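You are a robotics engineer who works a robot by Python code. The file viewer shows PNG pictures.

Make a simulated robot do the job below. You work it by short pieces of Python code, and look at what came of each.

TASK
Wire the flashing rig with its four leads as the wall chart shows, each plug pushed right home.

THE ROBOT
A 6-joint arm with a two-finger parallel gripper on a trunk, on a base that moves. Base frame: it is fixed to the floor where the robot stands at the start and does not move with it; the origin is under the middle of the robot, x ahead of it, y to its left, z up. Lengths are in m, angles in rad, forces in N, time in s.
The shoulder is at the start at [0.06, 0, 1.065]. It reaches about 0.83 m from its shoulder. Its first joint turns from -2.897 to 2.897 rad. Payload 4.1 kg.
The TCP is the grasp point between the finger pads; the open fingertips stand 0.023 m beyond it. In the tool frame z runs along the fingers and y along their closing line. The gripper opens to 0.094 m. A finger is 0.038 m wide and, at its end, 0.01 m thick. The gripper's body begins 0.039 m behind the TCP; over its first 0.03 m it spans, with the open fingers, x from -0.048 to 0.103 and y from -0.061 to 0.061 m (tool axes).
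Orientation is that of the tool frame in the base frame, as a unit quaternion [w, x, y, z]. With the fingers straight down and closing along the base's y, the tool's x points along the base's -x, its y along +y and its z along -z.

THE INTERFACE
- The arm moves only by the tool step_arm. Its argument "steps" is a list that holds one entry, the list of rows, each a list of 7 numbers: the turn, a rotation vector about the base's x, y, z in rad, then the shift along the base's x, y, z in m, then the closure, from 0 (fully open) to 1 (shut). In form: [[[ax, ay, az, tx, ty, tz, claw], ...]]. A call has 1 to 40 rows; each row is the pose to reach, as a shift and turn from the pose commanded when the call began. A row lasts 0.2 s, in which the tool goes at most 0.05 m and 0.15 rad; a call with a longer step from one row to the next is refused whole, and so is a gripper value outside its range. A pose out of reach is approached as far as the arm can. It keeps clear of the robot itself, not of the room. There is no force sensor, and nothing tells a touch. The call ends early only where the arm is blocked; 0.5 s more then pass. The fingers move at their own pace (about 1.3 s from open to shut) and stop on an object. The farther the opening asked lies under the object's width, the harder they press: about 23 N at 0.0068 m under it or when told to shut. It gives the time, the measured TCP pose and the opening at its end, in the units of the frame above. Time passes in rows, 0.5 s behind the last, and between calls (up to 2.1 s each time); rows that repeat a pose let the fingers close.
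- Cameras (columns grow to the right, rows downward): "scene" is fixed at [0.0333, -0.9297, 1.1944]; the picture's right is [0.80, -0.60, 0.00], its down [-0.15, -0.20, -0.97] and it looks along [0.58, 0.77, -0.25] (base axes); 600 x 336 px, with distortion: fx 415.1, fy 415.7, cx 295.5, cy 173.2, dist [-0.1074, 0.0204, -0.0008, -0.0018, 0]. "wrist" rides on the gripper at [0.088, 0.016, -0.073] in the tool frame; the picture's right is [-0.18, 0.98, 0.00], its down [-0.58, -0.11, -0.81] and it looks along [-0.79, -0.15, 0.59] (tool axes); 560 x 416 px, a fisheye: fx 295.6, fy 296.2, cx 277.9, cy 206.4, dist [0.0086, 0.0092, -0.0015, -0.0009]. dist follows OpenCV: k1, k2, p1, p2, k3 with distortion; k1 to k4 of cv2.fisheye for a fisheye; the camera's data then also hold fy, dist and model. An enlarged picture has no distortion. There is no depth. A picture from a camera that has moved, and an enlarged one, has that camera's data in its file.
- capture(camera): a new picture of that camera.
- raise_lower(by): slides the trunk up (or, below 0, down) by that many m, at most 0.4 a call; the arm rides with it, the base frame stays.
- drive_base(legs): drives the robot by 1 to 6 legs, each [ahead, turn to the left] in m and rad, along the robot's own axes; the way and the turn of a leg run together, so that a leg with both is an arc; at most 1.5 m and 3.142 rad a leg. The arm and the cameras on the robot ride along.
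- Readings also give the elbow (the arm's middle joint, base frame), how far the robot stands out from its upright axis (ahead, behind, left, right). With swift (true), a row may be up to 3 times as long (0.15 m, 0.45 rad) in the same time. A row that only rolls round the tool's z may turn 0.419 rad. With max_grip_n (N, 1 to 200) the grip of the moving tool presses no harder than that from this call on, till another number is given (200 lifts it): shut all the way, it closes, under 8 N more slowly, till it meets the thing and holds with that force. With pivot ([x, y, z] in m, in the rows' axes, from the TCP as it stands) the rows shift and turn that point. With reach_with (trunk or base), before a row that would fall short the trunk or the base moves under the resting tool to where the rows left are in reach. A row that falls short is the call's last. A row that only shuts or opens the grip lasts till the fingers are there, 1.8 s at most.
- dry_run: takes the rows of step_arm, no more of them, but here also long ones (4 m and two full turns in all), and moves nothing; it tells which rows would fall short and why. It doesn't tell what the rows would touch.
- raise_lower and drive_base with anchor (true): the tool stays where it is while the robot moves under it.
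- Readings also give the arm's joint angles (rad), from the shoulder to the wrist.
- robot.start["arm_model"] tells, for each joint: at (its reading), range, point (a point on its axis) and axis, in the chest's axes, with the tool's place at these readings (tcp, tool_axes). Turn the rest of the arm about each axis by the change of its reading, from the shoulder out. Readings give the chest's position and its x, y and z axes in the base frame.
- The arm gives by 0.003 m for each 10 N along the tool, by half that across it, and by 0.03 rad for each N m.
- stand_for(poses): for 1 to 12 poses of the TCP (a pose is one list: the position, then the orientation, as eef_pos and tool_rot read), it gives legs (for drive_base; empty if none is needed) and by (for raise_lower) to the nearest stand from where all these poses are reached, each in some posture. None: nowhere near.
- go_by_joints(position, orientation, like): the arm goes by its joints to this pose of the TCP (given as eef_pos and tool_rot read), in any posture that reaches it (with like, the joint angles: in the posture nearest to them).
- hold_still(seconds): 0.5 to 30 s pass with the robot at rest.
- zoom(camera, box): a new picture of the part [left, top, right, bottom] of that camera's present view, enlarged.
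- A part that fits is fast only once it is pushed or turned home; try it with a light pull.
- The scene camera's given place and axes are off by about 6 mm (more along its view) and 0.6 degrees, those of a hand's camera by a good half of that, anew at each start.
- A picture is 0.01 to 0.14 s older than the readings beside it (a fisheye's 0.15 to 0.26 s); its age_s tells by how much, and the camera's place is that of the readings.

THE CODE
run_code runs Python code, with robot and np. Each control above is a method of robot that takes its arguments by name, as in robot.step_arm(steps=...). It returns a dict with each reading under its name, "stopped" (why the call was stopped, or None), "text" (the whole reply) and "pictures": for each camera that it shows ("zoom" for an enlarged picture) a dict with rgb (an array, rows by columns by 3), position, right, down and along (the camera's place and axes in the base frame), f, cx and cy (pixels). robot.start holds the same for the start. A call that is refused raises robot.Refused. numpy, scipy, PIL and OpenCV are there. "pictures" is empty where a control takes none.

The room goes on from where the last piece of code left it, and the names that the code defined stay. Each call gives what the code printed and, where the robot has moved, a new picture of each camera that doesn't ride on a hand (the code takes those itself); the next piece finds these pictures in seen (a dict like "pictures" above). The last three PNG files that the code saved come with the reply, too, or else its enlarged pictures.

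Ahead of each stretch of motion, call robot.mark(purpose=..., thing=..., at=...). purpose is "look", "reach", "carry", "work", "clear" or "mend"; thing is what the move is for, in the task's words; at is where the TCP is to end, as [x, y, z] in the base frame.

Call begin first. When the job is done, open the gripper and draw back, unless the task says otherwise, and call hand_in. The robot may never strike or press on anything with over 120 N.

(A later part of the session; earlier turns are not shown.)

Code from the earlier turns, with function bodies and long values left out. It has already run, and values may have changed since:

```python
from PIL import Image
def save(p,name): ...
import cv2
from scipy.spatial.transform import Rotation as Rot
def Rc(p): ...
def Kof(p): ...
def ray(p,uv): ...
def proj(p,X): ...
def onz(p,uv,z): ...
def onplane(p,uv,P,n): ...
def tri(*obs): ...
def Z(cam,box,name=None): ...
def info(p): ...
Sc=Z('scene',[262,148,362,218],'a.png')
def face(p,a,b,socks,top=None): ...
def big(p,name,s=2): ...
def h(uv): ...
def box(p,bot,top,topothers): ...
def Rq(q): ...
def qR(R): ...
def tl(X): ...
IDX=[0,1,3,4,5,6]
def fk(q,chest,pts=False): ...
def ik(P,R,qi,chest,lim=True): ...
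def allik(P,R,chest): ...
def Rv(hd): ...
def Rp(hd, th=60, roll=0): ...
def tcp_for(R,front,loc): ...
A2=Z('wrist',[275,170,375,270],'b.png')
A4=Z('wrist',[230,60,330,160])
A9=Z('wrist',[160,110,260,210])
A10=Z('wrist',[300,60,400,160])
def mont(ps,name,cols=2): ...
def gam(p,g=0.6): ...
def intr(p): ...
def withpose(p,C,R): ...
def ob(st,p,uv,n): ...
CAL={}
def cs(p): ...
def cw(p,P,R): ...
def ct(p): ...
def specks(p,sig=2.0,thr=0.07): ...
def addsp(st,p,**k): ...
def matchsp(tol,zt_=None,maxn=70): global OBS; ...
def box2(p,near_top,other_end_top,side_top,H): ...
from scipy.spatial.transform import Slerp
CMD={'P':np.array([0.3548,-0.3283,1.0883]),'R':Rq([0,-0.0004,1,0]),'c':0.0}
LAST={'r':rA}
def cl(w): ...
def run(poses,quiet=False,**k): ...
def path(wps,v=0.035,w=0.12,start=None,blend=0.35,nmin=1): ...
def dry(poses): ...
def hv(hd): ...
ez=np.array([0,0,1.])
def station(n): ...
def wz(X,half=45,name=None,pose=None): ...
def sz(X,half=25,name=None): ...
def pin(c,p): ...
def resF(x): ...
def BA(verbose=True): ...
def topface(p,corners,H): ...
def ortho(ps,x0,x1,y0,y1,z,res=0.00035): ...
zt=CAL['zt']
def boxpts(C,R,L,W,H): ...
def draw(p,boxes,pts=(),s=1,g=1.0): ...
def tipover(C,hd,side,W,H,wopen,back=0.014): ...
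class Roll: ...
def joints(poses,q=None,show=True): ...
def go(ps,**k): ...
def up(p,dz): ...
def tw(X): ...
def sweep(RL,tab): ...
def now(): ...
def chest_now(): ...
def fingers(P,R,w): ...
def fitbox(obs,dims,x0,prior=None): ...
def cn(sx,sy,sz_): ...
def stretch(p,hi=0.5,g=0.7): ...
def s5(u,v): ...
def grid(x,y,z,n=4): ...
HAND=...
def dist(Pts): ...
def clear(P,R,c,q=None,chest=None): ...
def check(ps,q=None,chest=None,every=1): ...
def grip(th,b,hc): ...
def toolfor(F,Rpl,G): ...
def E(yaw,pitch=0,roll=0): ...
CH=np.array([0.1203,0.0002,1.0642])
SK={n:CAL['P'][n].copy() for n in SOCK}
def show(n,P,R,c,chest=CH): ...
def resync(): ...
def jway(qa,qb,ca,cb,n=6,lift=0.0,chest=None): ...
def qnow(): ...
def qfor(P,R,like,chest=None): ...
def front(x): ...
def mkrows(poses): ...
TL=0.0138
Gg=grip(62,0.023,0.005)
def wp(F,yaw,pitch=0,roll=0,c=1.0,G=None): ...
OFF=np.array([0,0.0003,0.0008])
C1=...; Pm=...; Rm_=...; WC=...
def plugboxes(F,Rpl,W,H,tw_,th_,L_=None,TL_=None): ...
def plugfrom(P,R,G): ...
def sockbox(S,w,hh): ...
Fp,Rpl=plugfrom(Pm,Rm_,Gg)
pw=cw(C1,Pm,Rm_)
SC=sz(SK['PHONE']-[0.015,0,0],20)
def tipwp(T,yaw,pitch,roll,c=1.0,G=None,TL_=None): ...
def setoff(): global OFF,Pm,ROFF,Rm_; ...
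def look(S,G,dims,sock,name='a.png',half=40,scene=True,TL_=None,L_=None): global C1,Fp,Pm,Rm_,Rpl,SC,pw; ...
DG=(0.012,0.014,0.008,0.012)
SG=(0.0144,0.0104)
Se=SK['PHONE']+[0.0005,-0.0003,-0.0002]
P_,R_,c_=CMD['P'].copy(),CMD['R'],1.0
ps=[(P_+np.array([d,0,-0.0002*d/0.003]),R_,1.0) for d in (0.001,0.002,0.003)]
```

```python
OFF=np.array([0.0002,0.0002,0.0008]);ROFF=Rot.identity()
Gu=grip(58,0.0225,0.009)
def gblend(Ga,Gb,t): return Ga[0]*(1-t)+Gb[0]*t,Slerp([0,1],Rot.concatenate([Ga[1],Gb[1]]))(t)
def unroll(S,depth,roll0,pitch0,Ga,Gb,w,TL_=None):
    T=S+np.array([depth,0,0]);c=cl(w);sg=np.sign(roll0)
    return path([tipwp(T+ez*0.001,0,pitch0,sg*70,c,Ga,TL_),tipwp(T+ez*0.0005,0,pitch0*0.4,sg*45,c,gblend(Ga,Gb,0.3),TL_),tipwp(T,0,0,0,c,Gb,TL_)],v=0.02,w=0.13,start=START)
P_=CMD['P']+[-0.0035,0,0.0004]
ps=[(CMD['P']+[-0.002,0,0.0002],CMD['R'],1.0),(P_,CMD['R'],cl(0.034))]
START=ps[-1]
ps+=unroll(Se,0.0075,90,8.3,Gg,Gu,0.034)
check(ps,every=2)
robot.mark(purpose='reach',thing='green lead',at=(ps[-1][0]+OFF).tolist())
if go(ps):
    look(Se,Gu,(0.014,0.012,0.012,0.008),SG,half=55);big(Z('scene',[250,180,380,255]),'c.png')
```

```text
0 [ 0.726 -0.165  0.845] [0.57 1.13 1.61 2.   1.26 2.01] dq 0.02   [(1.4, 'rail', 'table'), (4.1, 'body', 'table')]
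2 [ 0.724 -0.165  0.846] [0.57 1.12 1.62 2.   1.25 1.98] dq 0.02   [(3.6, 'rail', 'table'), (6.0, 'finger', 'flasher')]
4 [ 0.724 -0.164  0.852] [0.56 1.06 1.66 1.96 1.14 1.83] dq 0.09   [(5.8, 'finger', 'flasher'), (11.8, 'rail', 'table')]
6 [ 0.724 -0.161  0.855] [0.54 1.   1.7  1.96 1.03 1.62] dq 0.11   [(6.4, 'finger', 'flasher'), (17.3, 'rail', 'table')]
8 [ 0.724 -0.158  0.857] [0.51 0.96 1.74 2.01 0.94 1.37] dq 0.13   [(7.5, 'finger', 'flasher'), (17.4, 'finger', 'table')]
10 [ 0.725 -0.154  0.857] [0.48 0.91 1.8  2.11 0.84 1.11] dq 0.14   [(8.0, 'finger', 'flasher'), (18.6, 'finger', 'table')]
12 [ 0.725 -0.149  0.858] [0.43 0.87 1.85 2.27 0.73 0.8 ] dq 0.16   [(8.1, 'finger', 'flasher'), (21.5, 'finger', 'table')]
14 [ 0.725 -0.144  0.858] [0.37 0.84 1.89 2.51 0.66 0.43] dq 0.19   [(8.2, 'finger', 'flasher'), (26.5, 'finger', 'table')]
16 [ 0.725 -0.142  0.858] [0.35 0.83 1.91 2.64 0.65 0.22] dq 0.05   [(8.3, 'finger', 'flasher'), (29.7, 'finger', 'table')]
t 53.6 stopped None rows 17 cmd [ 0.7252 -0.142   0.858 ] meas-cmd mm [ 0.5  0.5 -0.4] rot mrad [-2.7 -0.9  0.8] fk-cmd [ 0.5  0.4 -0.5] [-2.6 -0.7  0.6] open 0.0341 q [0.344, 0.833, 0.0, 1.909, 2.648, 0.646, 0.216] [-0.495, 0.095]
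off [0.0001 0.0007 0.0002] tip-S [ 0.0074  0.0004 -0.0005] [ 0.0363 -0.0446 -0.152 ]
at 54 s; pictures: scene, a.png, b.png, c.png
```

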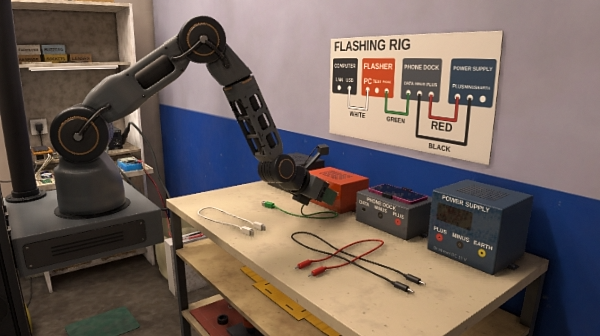

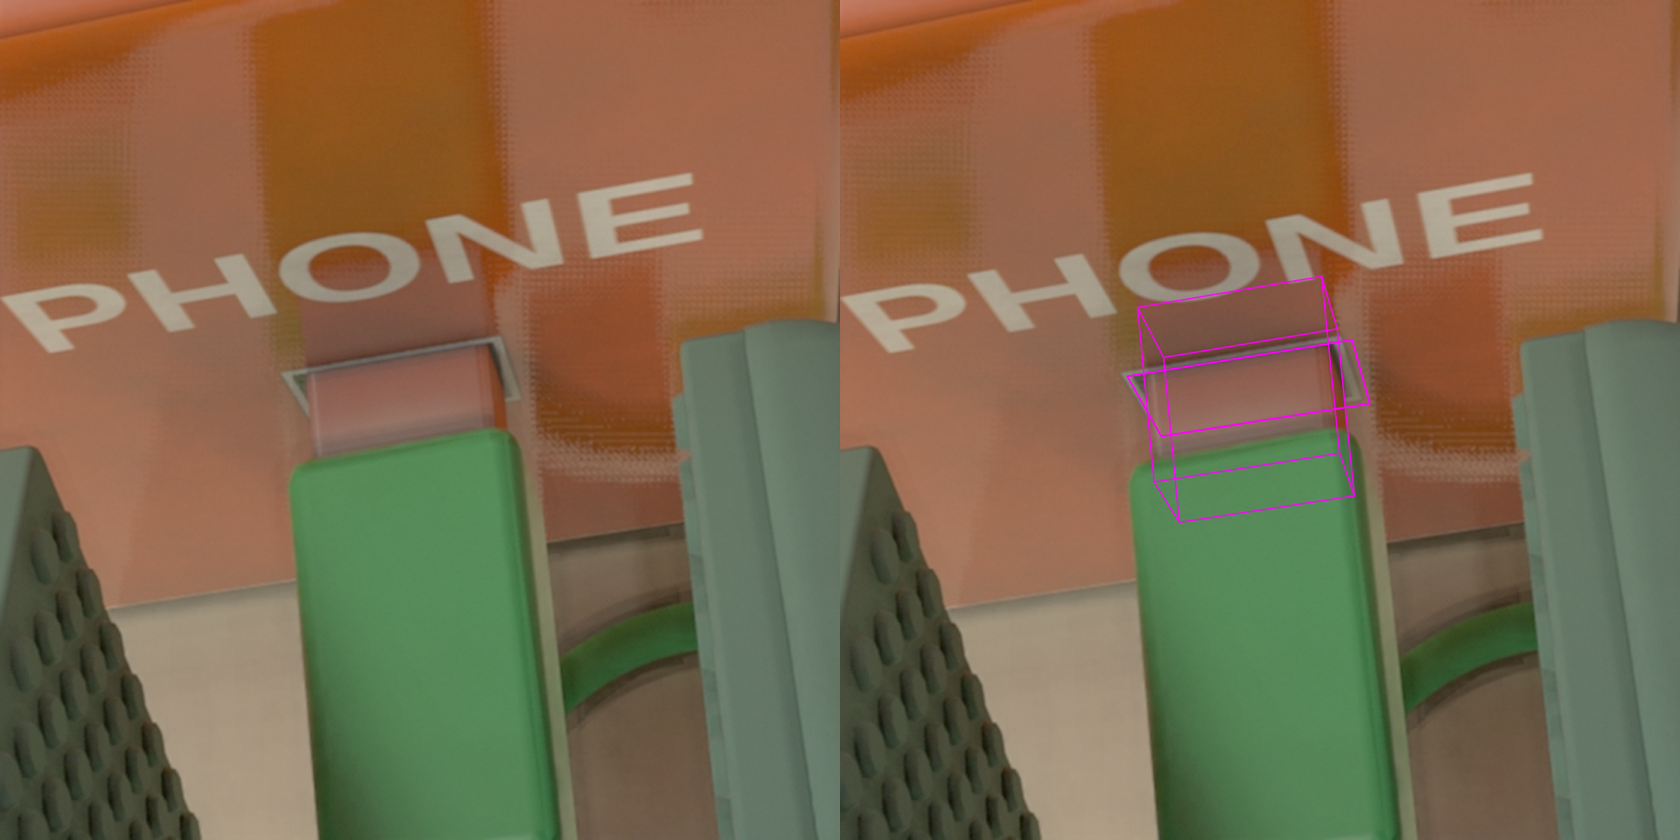

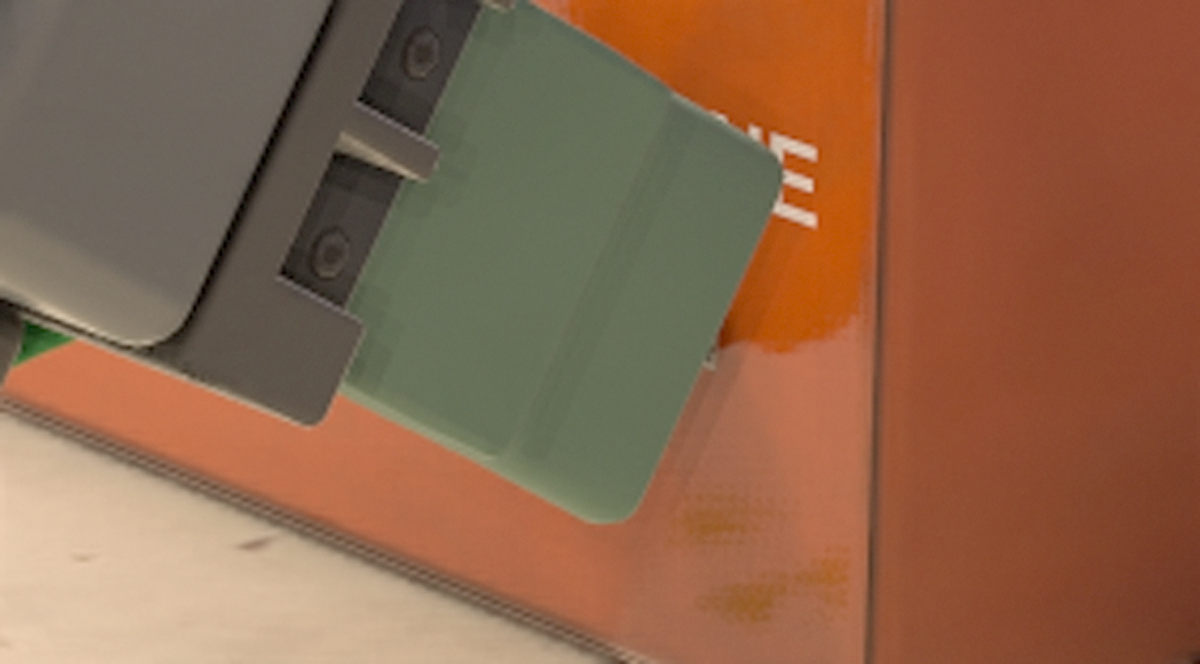

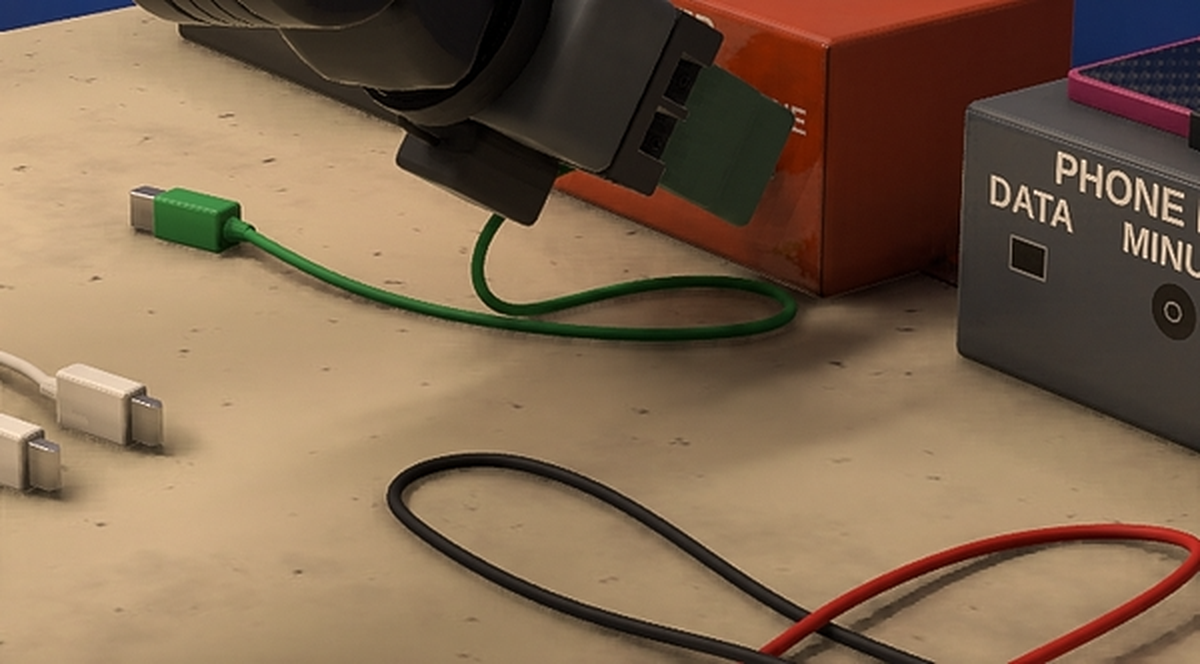

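```python
P_=CMD['P']+[0,-0.0003,0.0004];R_=CMD['R']
ps=[(P_,R_,1.0),(P_,R_,1.0)]+[(P_+np.array([d,0,0]),R_,1.0) for d in (0.002,0.005,0.008,0.0105,0.0115)]
robot.mark(purpose='work',thing='green lead',at=(P_+[0.0063,0,0]).tolist())
if go(ps):
    look(Se,Gu,(0.014,0.012,0.012,0.008),SG,half=55,scene=False)
```

```text
t 55.7 stopped None rows 7 cmd [ 0.7367 -0.1423  0.8584] meas-cmd mm [-5.9  0.2 -0.1] rot mrad [-1.7  6.3 -1. ] fk-cmd [-5.5 -0.7 -0.3] [-1.7  8.5 -0.1] open 0.0141 q [0.342, 0.838, 0.0, 1.885, 2.635, 0.62, 0.234] [-0.495, 0.095]
off [-0.006  -0.0002  0.0004] tip-S [ 0.0126 -0.0007 -0.0004] [-0.0213  0.4427 -0.1003]
at 56 s; pictures: scene, a.png
```

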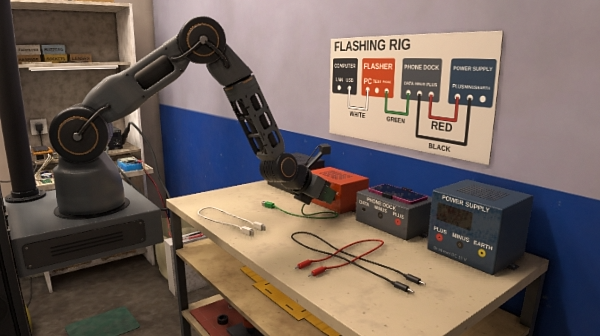

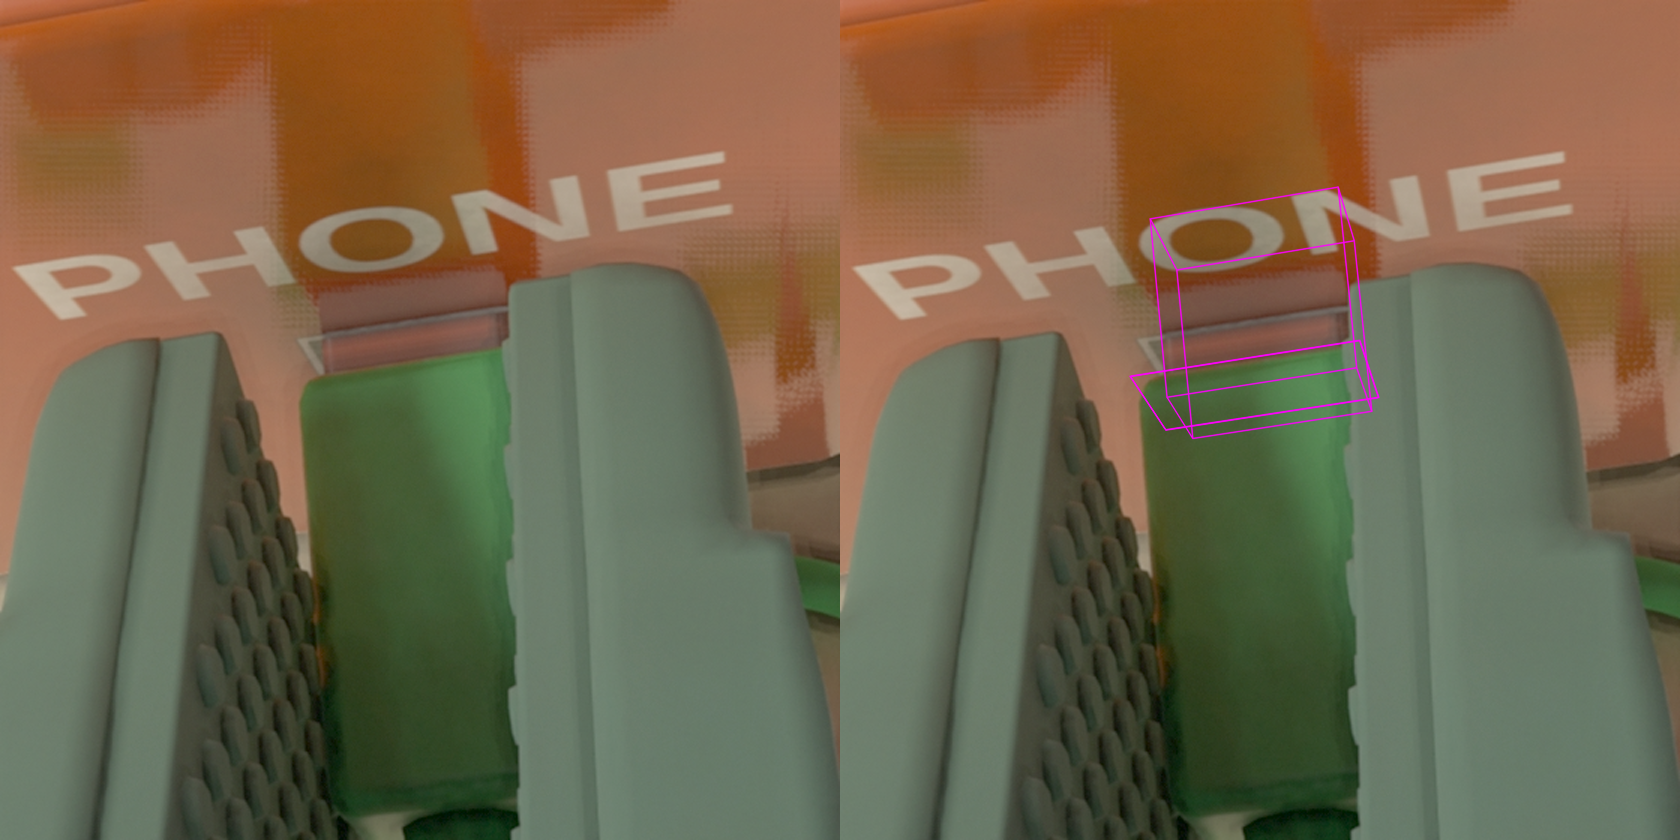

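```python
C2=wz(Se-[0.003,0,0],35,pose=(Pm,Rm_));Image.fromarray(cv2.resize(gam(C2),None,fx=2,fy=2,interpolation=cv2.INTER_CUBIC)).save('a.png');print(C2['age_s'])
Sc2=Z('scene',[262,148,362,218])
mont([Sc,Sc2,np.abs(np.asarray(Sc['rgb']).astype(int)-np.asarray(Sc2['rgb']).astype(int)).clip(0,85)*3],'b.png')
```

```text
0.205
at 56 s; pictures: a.png, b.png
```

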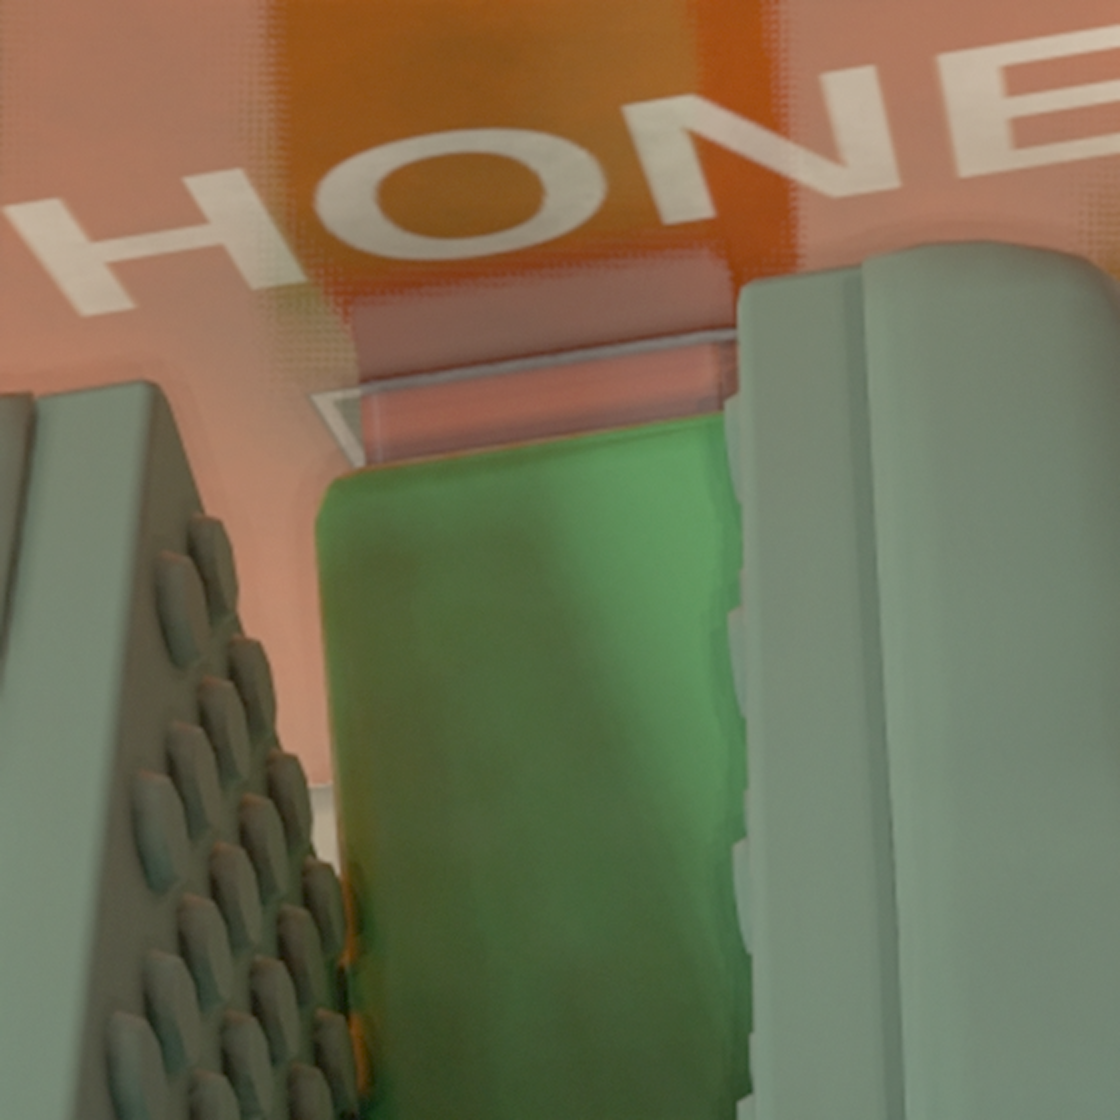

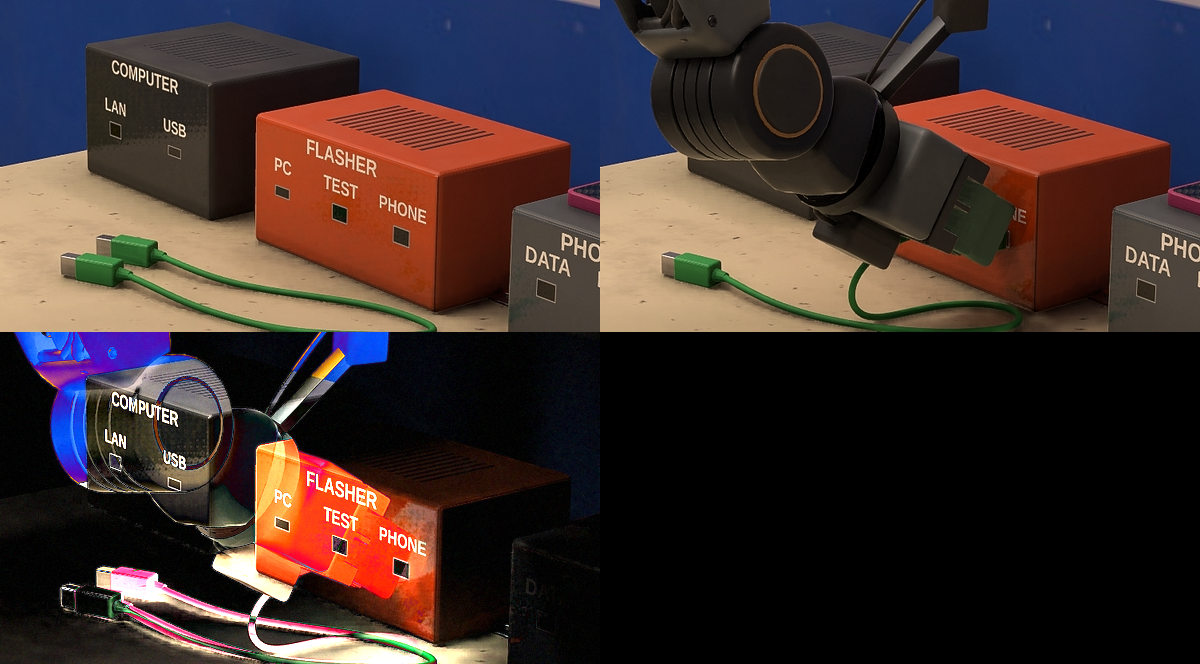

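```python
def hold(t=0.5):
    r=robot.hold_still(seconds=t);LAST['r']=r;print('t',r['time_s'],'meas-cmd',np.round((np.array(r['eef_pos'])-CMD['P'])*1e3,1),'now-cmd',np.round((now()[0]-CMD['P'])*1e3,1),r['opening'],r['joint angles'])
hold()
look(Se,Gu,(0.014,0.012,0.012,0.008),SG,half=45,scene=False)
```

```text
t 56.2 meas-cmd [-5.7  0.3  1.3] now-cmd [-5.5  0.1  0.6] 0.0141 [0.34, 0.84, 0.0, 1.883, 2.641, 0.62, 0.232]
off [-0.0055  0.0001  0.0006] tip-S [ 0.0132 -0.0006 -0.0001] [-0.1651  0.4116 -0.092 ]
at 56 s; pictures: scene, a.png
```

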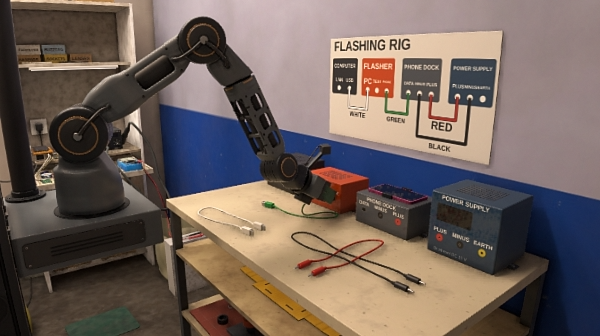

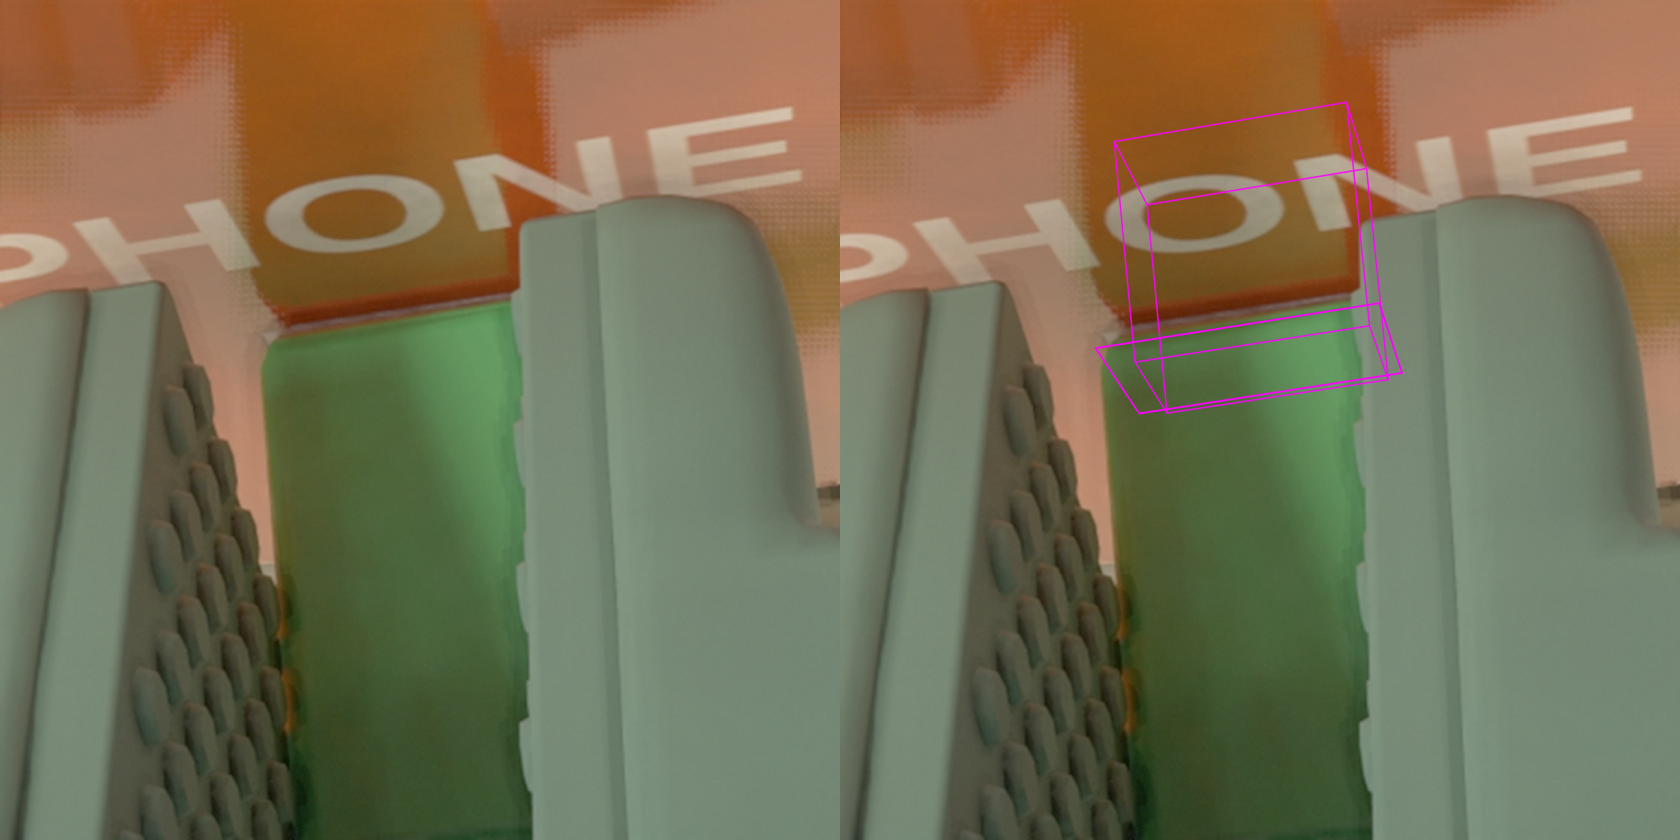

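```python
C_a=wz(Se-[0.001,0,-0.004],25,pose=(Pm,Rm_))
P_=CMD['P'].copy();R_=CMD['R']
ps=[(P_+np.array([d,0,0]),R_,1.0) for d in (0.0015,0.003,0.003,0.003)]
robot.mark(purpose='work',thing='green lead',at=Pm.tolist())
if go(ps):
    C_b=wz(Se-[0.001,0,-0.004],25,pose=(Pm,Rm_));mont([gam(C_a),gam(C_b)],'a.png')
```

```text
t 57.0 stopped None rows 4 cmd [ 0.7397 -0.1423  0.8584] meas-cmd mm [-7.4  0.3  1.2] rot mrad [-1.7  9.  -1. ] fk-cmd [-6.  -0.3 -0.2] [-2.1  9.6 -0.1] open 0.0141 q [0.339, 0.841, 0.0, 1.876, 2.635, 0.613, 0.237] [-0.495, 0.095]
at 57 s; pictures: scene, a.png
```

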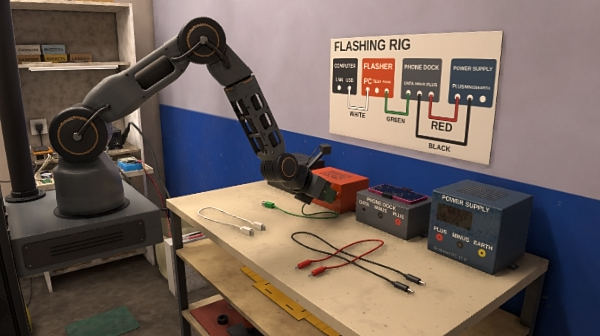

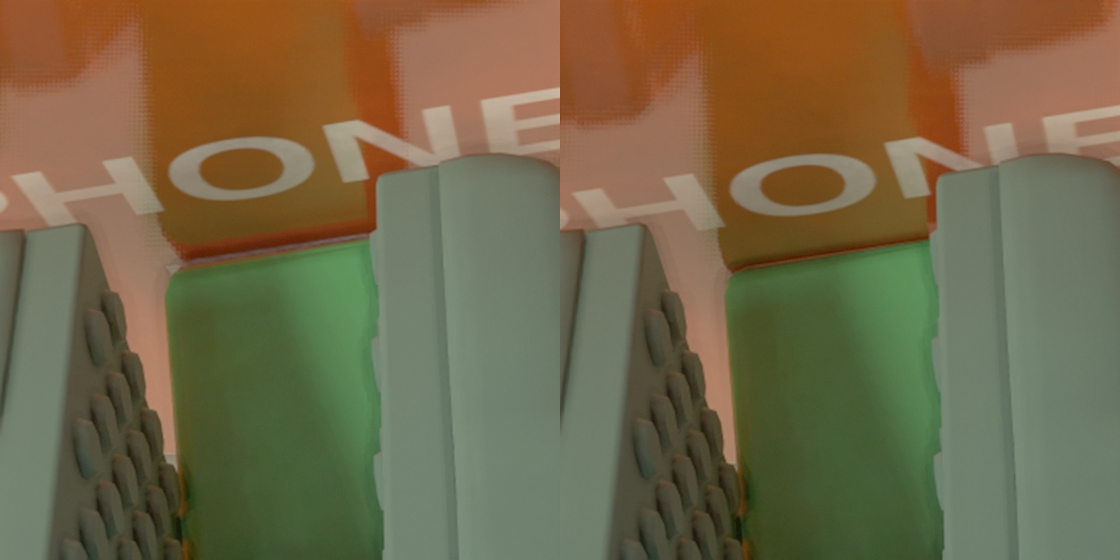

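```python
P_=CMD['P'].copy();R_=CMD['R']
ps=[(P_+np.array([d,0,0]),R_,1.0) for d in (0.002,0.0025,0.0025,0.0025)]
if go(ps):
    C_c=wz(Se-[0.001,0,-0.004],25,pose=(Pm,Rm_));mont([gam(C_b),gam(C_c)],'a.png')
```

```text
t 57.9 stopped None rows 4 cmd [ 0.7422 -0.1423  0.8584] meas-cmd mm [-9.6  0.3  1. ] rot mrad [-0.  13.4  0. ] fk-cmd [-8.4 -0.7 -0.6] [-0.7 14.7 -2.7] open 0.0141 q [0.339, 0.841, 0.0, 1.874, 2.634, 0.606, 0.241] [-0.495, 0.095]
at 58 s; pictures: scene, a.png
```

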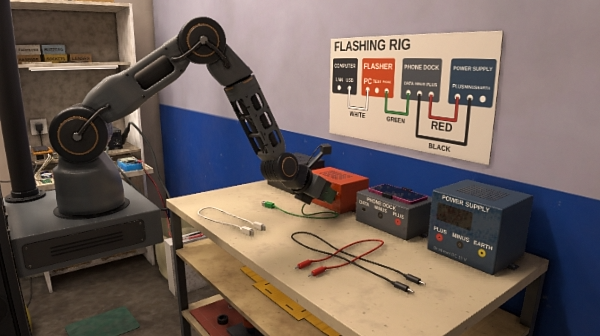

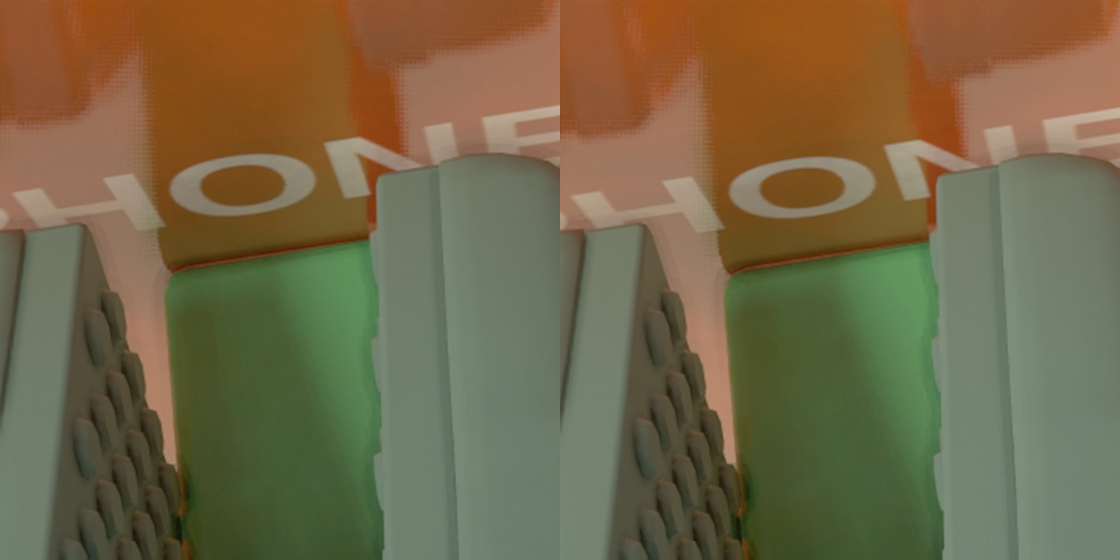

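```python
P_=CMD['P'].copy();R_=CMD['R']
ps=[(P_+np.array([d,0,0]),R_,1.0) for d in (-0.005,-0.0095,-0.0113,-0.0113,-0.0113)]
robot.mark(purpose='work',thing='green lead',at=ps[-1][0].tolist())
if go(ps):
    C_d=wz(Se-[0.001,0,-0.004],25,pose=(Pm,Rm_));mont([gam(C_c),gam(C_d)],'a.png')
    SC=sz([0.643,-0.006,0.807],22);big(SC,'b.png');big(Z('scene',[245,180,375,255]),'c.png')
```

```text
t 59.0 stopped None rows 5 cmd [ 0.7309 -0.1423  0.8584] meas-cmd mm [ 1.7  1.2 -1.4] rot mrad [-1.7  0.  -1. ] fk-cmd [ 0.5  0.1 -0.4] [-2.6  1.  -1.4] open 0.0141 q [0.34, 0.84, 0.0, 1.887, 2.646, 0.63, 0.225] [-0.495, 0.095]
at 59 s; pictures: scene, a.png, b.png, c.png
```

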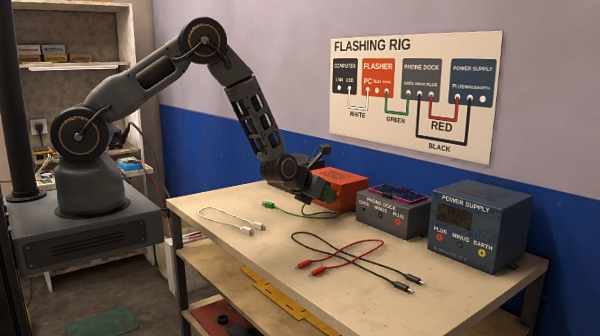

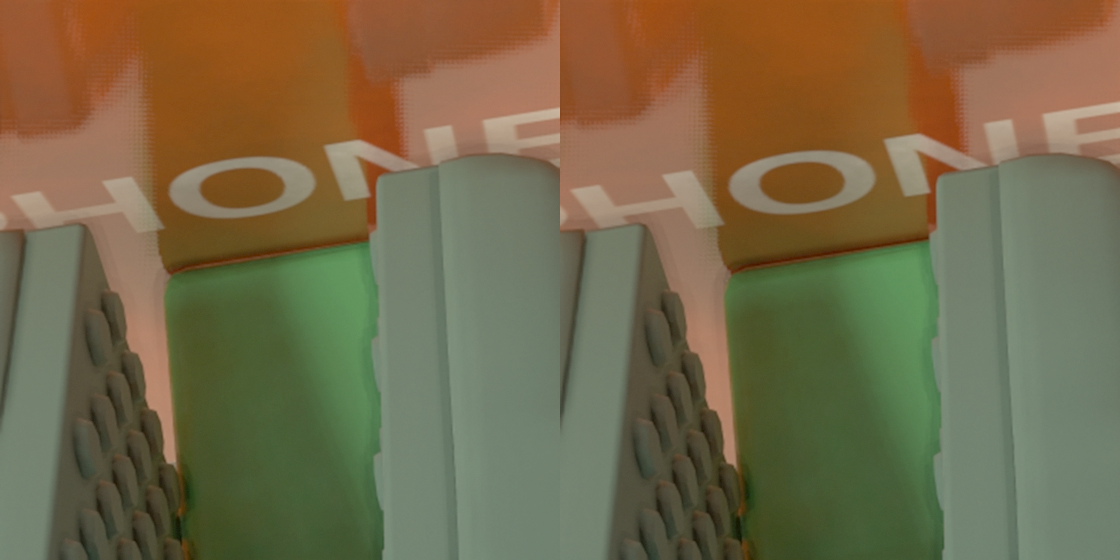

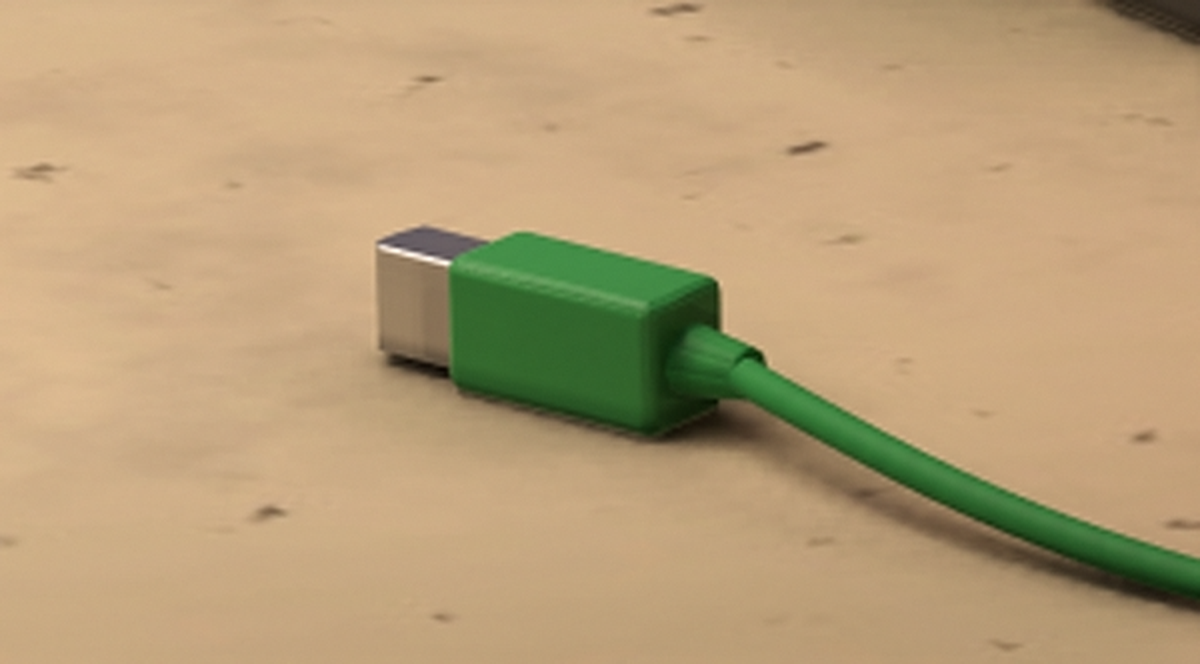

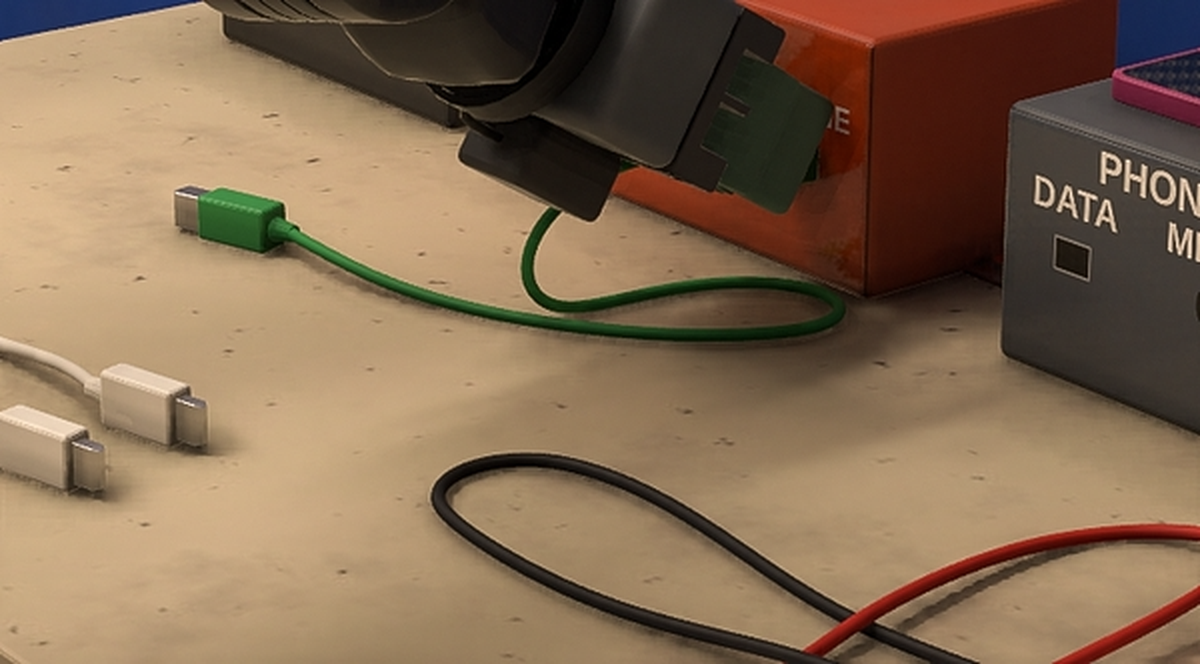

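```python
P_=CMD['P'].copy();R_=CMD['R']
ps=[(P_+np.array([d,0,0]),R_,1.0) for d in (-0.0014,-0.0014,-0.0014)]
if go(ps):
    C_e=wz(Se-[0.001,0,-0.004],25,pose=(Pm,Rm_));mont([gam(C_d),gam(C_e)],'a.png')
Sr=Z('scene',[285,222,425,300])
oR=ortho([cw(p,*CAL['T']['A']) for p in (A9,A10,A4,A2)],0.44,0.77,-0.56,-0.15,0.803,0.0005)
for x in np.arange(0.45,0.77,0.05): cv2.line(oR,(0,int((0.77-x)/0.0005)),(oR.shape[1],int((0.77-x)/0.0005)),(0,0,255),1);cv2.putText(oR,'%.2f'%x,(2,int((0.77-x)/0.0005)-2),0,0.4,(0,0,255))
for y in np.arange(-0.55,-0.15,0.05): cv2.line(oR,(int((-0.15-y)/0.0005),0),(int((-0.15-y)/0.0005),oR.shape[0]),(0,0,255),1);cv2.putText(oR,'%.2f'%y,(int((-0.15-y)/0.0005)+2,12),0,0.4,(0,0,255))
o2=oR.copy()
for th,bb_,hc,beta,dz in [(62,0.023,0.005,8.3,0),(66,0.023,0.002,8.3,0),(66,0.023,0.002,8.3,0.09),(66,0.023,0.002,10,0.09)]:
    G=grip(th,bb_,hc);Rp_=E(0,beta,90);P,R=toolfor(SK['DATA']+[0.007,0,0]-Rp_.apply([TL,0,0]),Rp_,G);q=qfor(P,R,[0.76,1.25,1.3,1.76,1.29,2.19],CH+ez*dz)
    print(th,beta,dz,np.round(q[IDX],2),[c for c in clear(P,R,cl(0.012),q,CH+ez*dz) if c[2]=='table'][:6])
    if (th,beta,dz)==(66,8.3,0.09):
        for k,v in HAND.items():
            W_=P+R.apply(v);lo=W_[W_[:,2]<zt+0.02]
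            for w in lo: cv2.putText(o2,'%d'%((w[2]-zt)*1e3),(int((-0.15-w[1])/0.0005),int((0.77-w[0])/0.0005)),0,0.33,(255,255,255))
        wc=fk(q,CH+ez*dz,True)[5];cv2.circle(o2,(int((-0.15-wc[1])/0.0005),int((0.77-wc[0])/0.0005)),100,(0,255,0),1)
Image.fromarray(o2).save('b.png');big(Sr,'c.png')
```

```text
t 59.7 stopped None rows 3 cmd [ 0.7295 -0.1423  0.8584] meas-cmd mm [ 3.1  1.2 -1.4] rot mrad [-2.7 -2.7  0.8] fk-cmd [ 1.6 -0.4 -0.8] [-1.9  0.6 -0.4] open 0.0141 q [0.342, 0.841, 0.0, 1.887, 2.642, 0.632, 0.227] [-0.495, 0.095]
62 8.3 0 [0.75 1.26 1.27 1.77 1.28 2.24] [(3.1, 'rail', 'table'), (4.0, 'drum', 'table'), (5.8, 'body', 'table'), (13.6, 'cam', 'table'), (15.7, 'j7', 'table'), (25.6, 'finger', 'table')]
66 8.3 0 [0.75 1.23 1.34 1.84 1.25 2.18] [(3.8, 'rail', 'table'), (6.2, 'drum', 'table'), (6.6, 'body', 'table'), (15.2, 'cam', 'table'), (16.8, 'j7', 'table'), (26.1, 'finger', 'table')]
66 8.3 0.09 [0.75 1.5  1.1  1.85 1.25 2.15] [(3.8, 'rail', 'table'), (6.6, 'body', 'table'), (6.8, 'drum', 'table'), (15.2, 'cam', 'table'), (16.8, 'j7', 'table'), (26.1, 'finger', 'table')]
66 10 0.09 [0.75 1.48 1.12 1.83 1.23 2.17] [(6.2, 'rail', 'table'), (9.5, 'body', 'table'), (12.9, 'drum', 'table'), (17.2, 'cam', 'table'), (20.8, 'j7', 'table'), (27.4, 'finger', 'table')]
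at 60 s; pictures: scene, a.png, b.png, c.png
```

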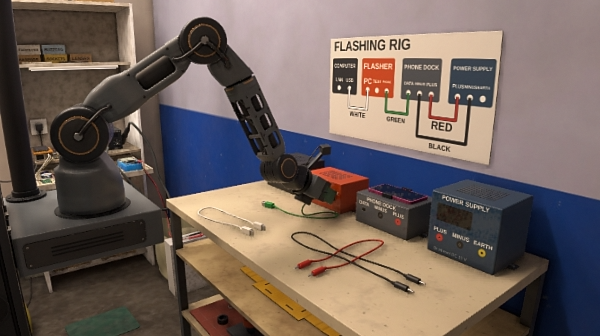

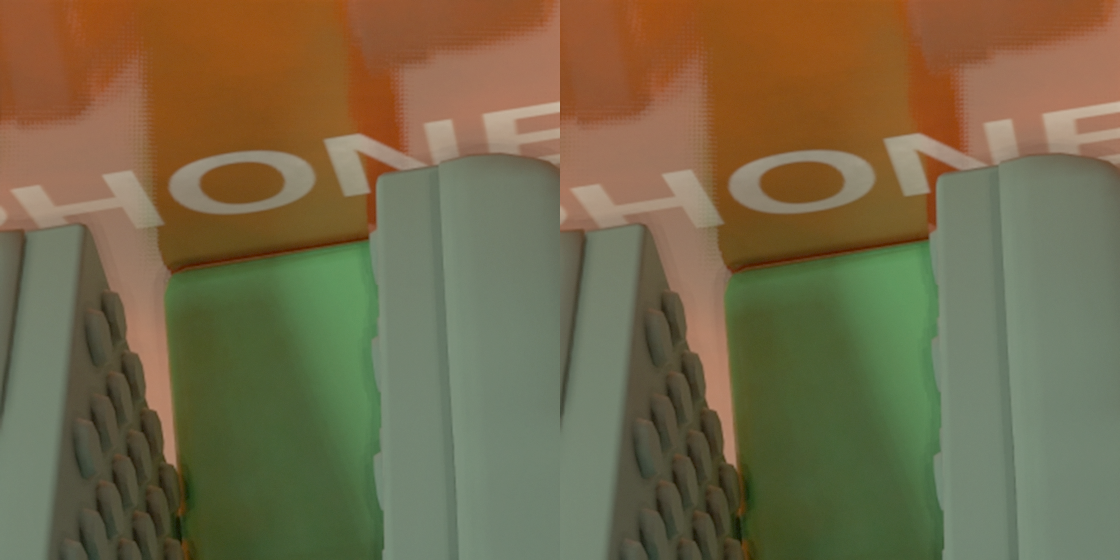

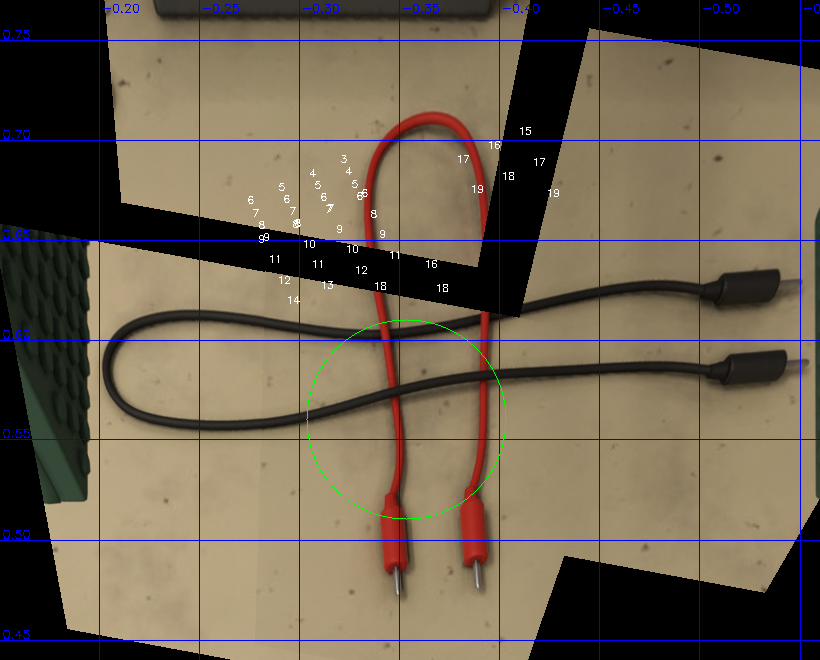

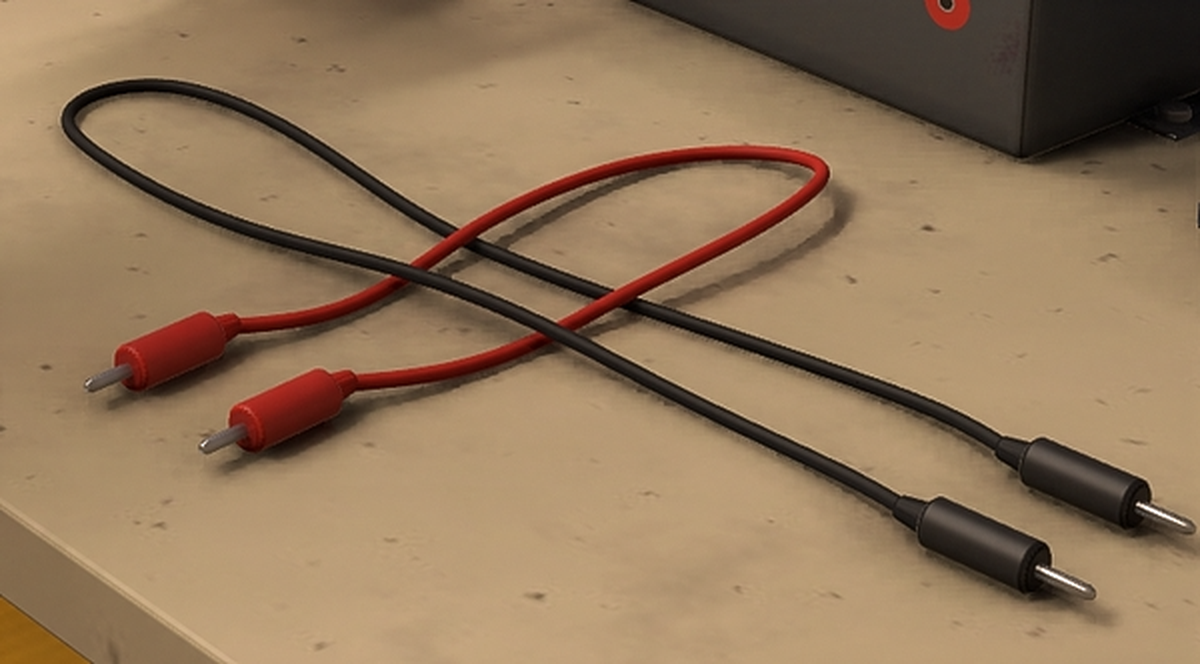

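```python
def drum(q,chest,r=0.044,hl=0.052,n=24):
    pts=fk(q,chest,True);wc=pts[5];f=pts[5]-pts[4];f/=np.linalg.norm(f);q2=np.array(q);q2[6]=0
    ax=fk(q2,chest)[1].apply([0,1,0]);u=np.cross(ax,f);u/=np.linalg.norm(u);v=np.cross(ax,u);an=np.linspace(0,2*np.pi,n,endpoint=False)
    ring=np.outer(np.cos(an),u)+np.outer(np.sin(an),v);return wc,ax,[wc+s*ax+r*ring for s in np.linspace(-hl,hl,7)]
wc,ax,rings=drum(qnow(),chest_now())
Sd2=sz(wc,42);Image.fromarray(draw(cs(Sd2),[],list(rings[0])+list(rings[-1]),s=2,g=0.6)).save('a.png')
Wd,Ht=0.012,0.014;e=0.0005;pc=cs(SC)
x=fitbox([(pc,h((648,310)),cn(-1,1,1)),(pc,h((648,438)),cn(-1,1,-1)),(pc,h((450,263)),cn(1,1,1)),(pc,h((720,278)),cn(-1,-1,1)),(pc,h((524,231)),cn(1,-1,1)),(pc,h((452,388)),cn(1,1,-1))],None,[0.643,-0.006,0.807,110,0,0],prior=lambda x:[(x[2]-0.8072)/0.0001,x[4]/0.5,x[5]/0.5])
Fg1=front(x);print(Fg1)
Gg=grip(65,0.023,0.003)
GP=[SK['PHONE']-[d,0,0] for d in np.linspace(0,0.036,7)]
def handdist(P,R,pts):
    loc=R.inv().apply(np.array(pts)-P);out={}
    for k,v in HAND.items():
        lo,hi=v.min(0),v.max(0);d=np.maximum(lo-loc,loc-hi);out[k]=round(float(np.where((d>0).any(1),np.linalg.norm(np.maximum(d,0),axis=1),d.max(1)).min())*1e3,1)
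    return out
for hd in (111,105,100):
    P,R=toolfor(Fg1,E(hd),Gg);q=qfor(P,R,[0.22,1.12,1.42,1.11,1.29,0.62]);print(hd,np.round(q[IDX],2),clear(P,R,cl(0.03),q,CH)[:4],handdist(P,R,GP),handdist(P,R,[[0.71,-0.14,0.836],[0.695,-0.135,0.828],[0.685,-0.12,0.815]]))
```

```text
fit [  0.6419  -0.0067   0.8072 106.3456   0.1059  -0.0593] res [ 0.1  0.7  0.6 -1.7  0.6  0.1 -1.1  1.7 -1.   1.3  0.8 -1.8  0.1  0.2 -0.1]
[0.638  0.0065 0.8072]
111 [0.32 1.23 1.19 0.78 1.64 0.54] [(4.2, 'finger', 'table'), (7.0, 'block', 'table'), (8.7, 'drum', 'flasher'), (19.5, 'j7', 'flasher')] {'rail': 70.4, 'body': 38.5, 'block': 43.3, 'cam': 129.9, 'j7': 6.9} {'rail': 39.2, 'body': 26.7, 'block': 8.5, 'cam': 128.6, 'j7': 7.2}
105 [0.35 1.19 1.29 0.84 1.56 0.53] [(4.2, 'finger', 'table'), (7.0, 'block', 'table'), (14.9, 'drum', 'flasher'), (24.5, 'rail', 'table')] {'rail': 66.3, 'body': 34.5, 'block': 47.0, 'cam': 128.2, 'j7': 7.8} {'rail': 38.7, 'body': 25.9, 'block': 8.3, 'cam': 127.2, 'j7': 6.1}
100 [0.36 1.15 1.37 0.9  1.5  0.53] [(4.2, 'finger', 'table'), (7.0, 'block', 'table'), (24.5, 'rail', 'table'), (27.2, 'drum', 'flasher')] {'rail': 63.3, 'body': 33.4, 'block': 53.5, 'cam': 127.8, 'j7': 20.3} {'rail': 37.3, 'body': 24.3, 'block': 8.3, 'cam': 126.0, 'j7': 5.9}
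at 60 s; pictures: a.png
```

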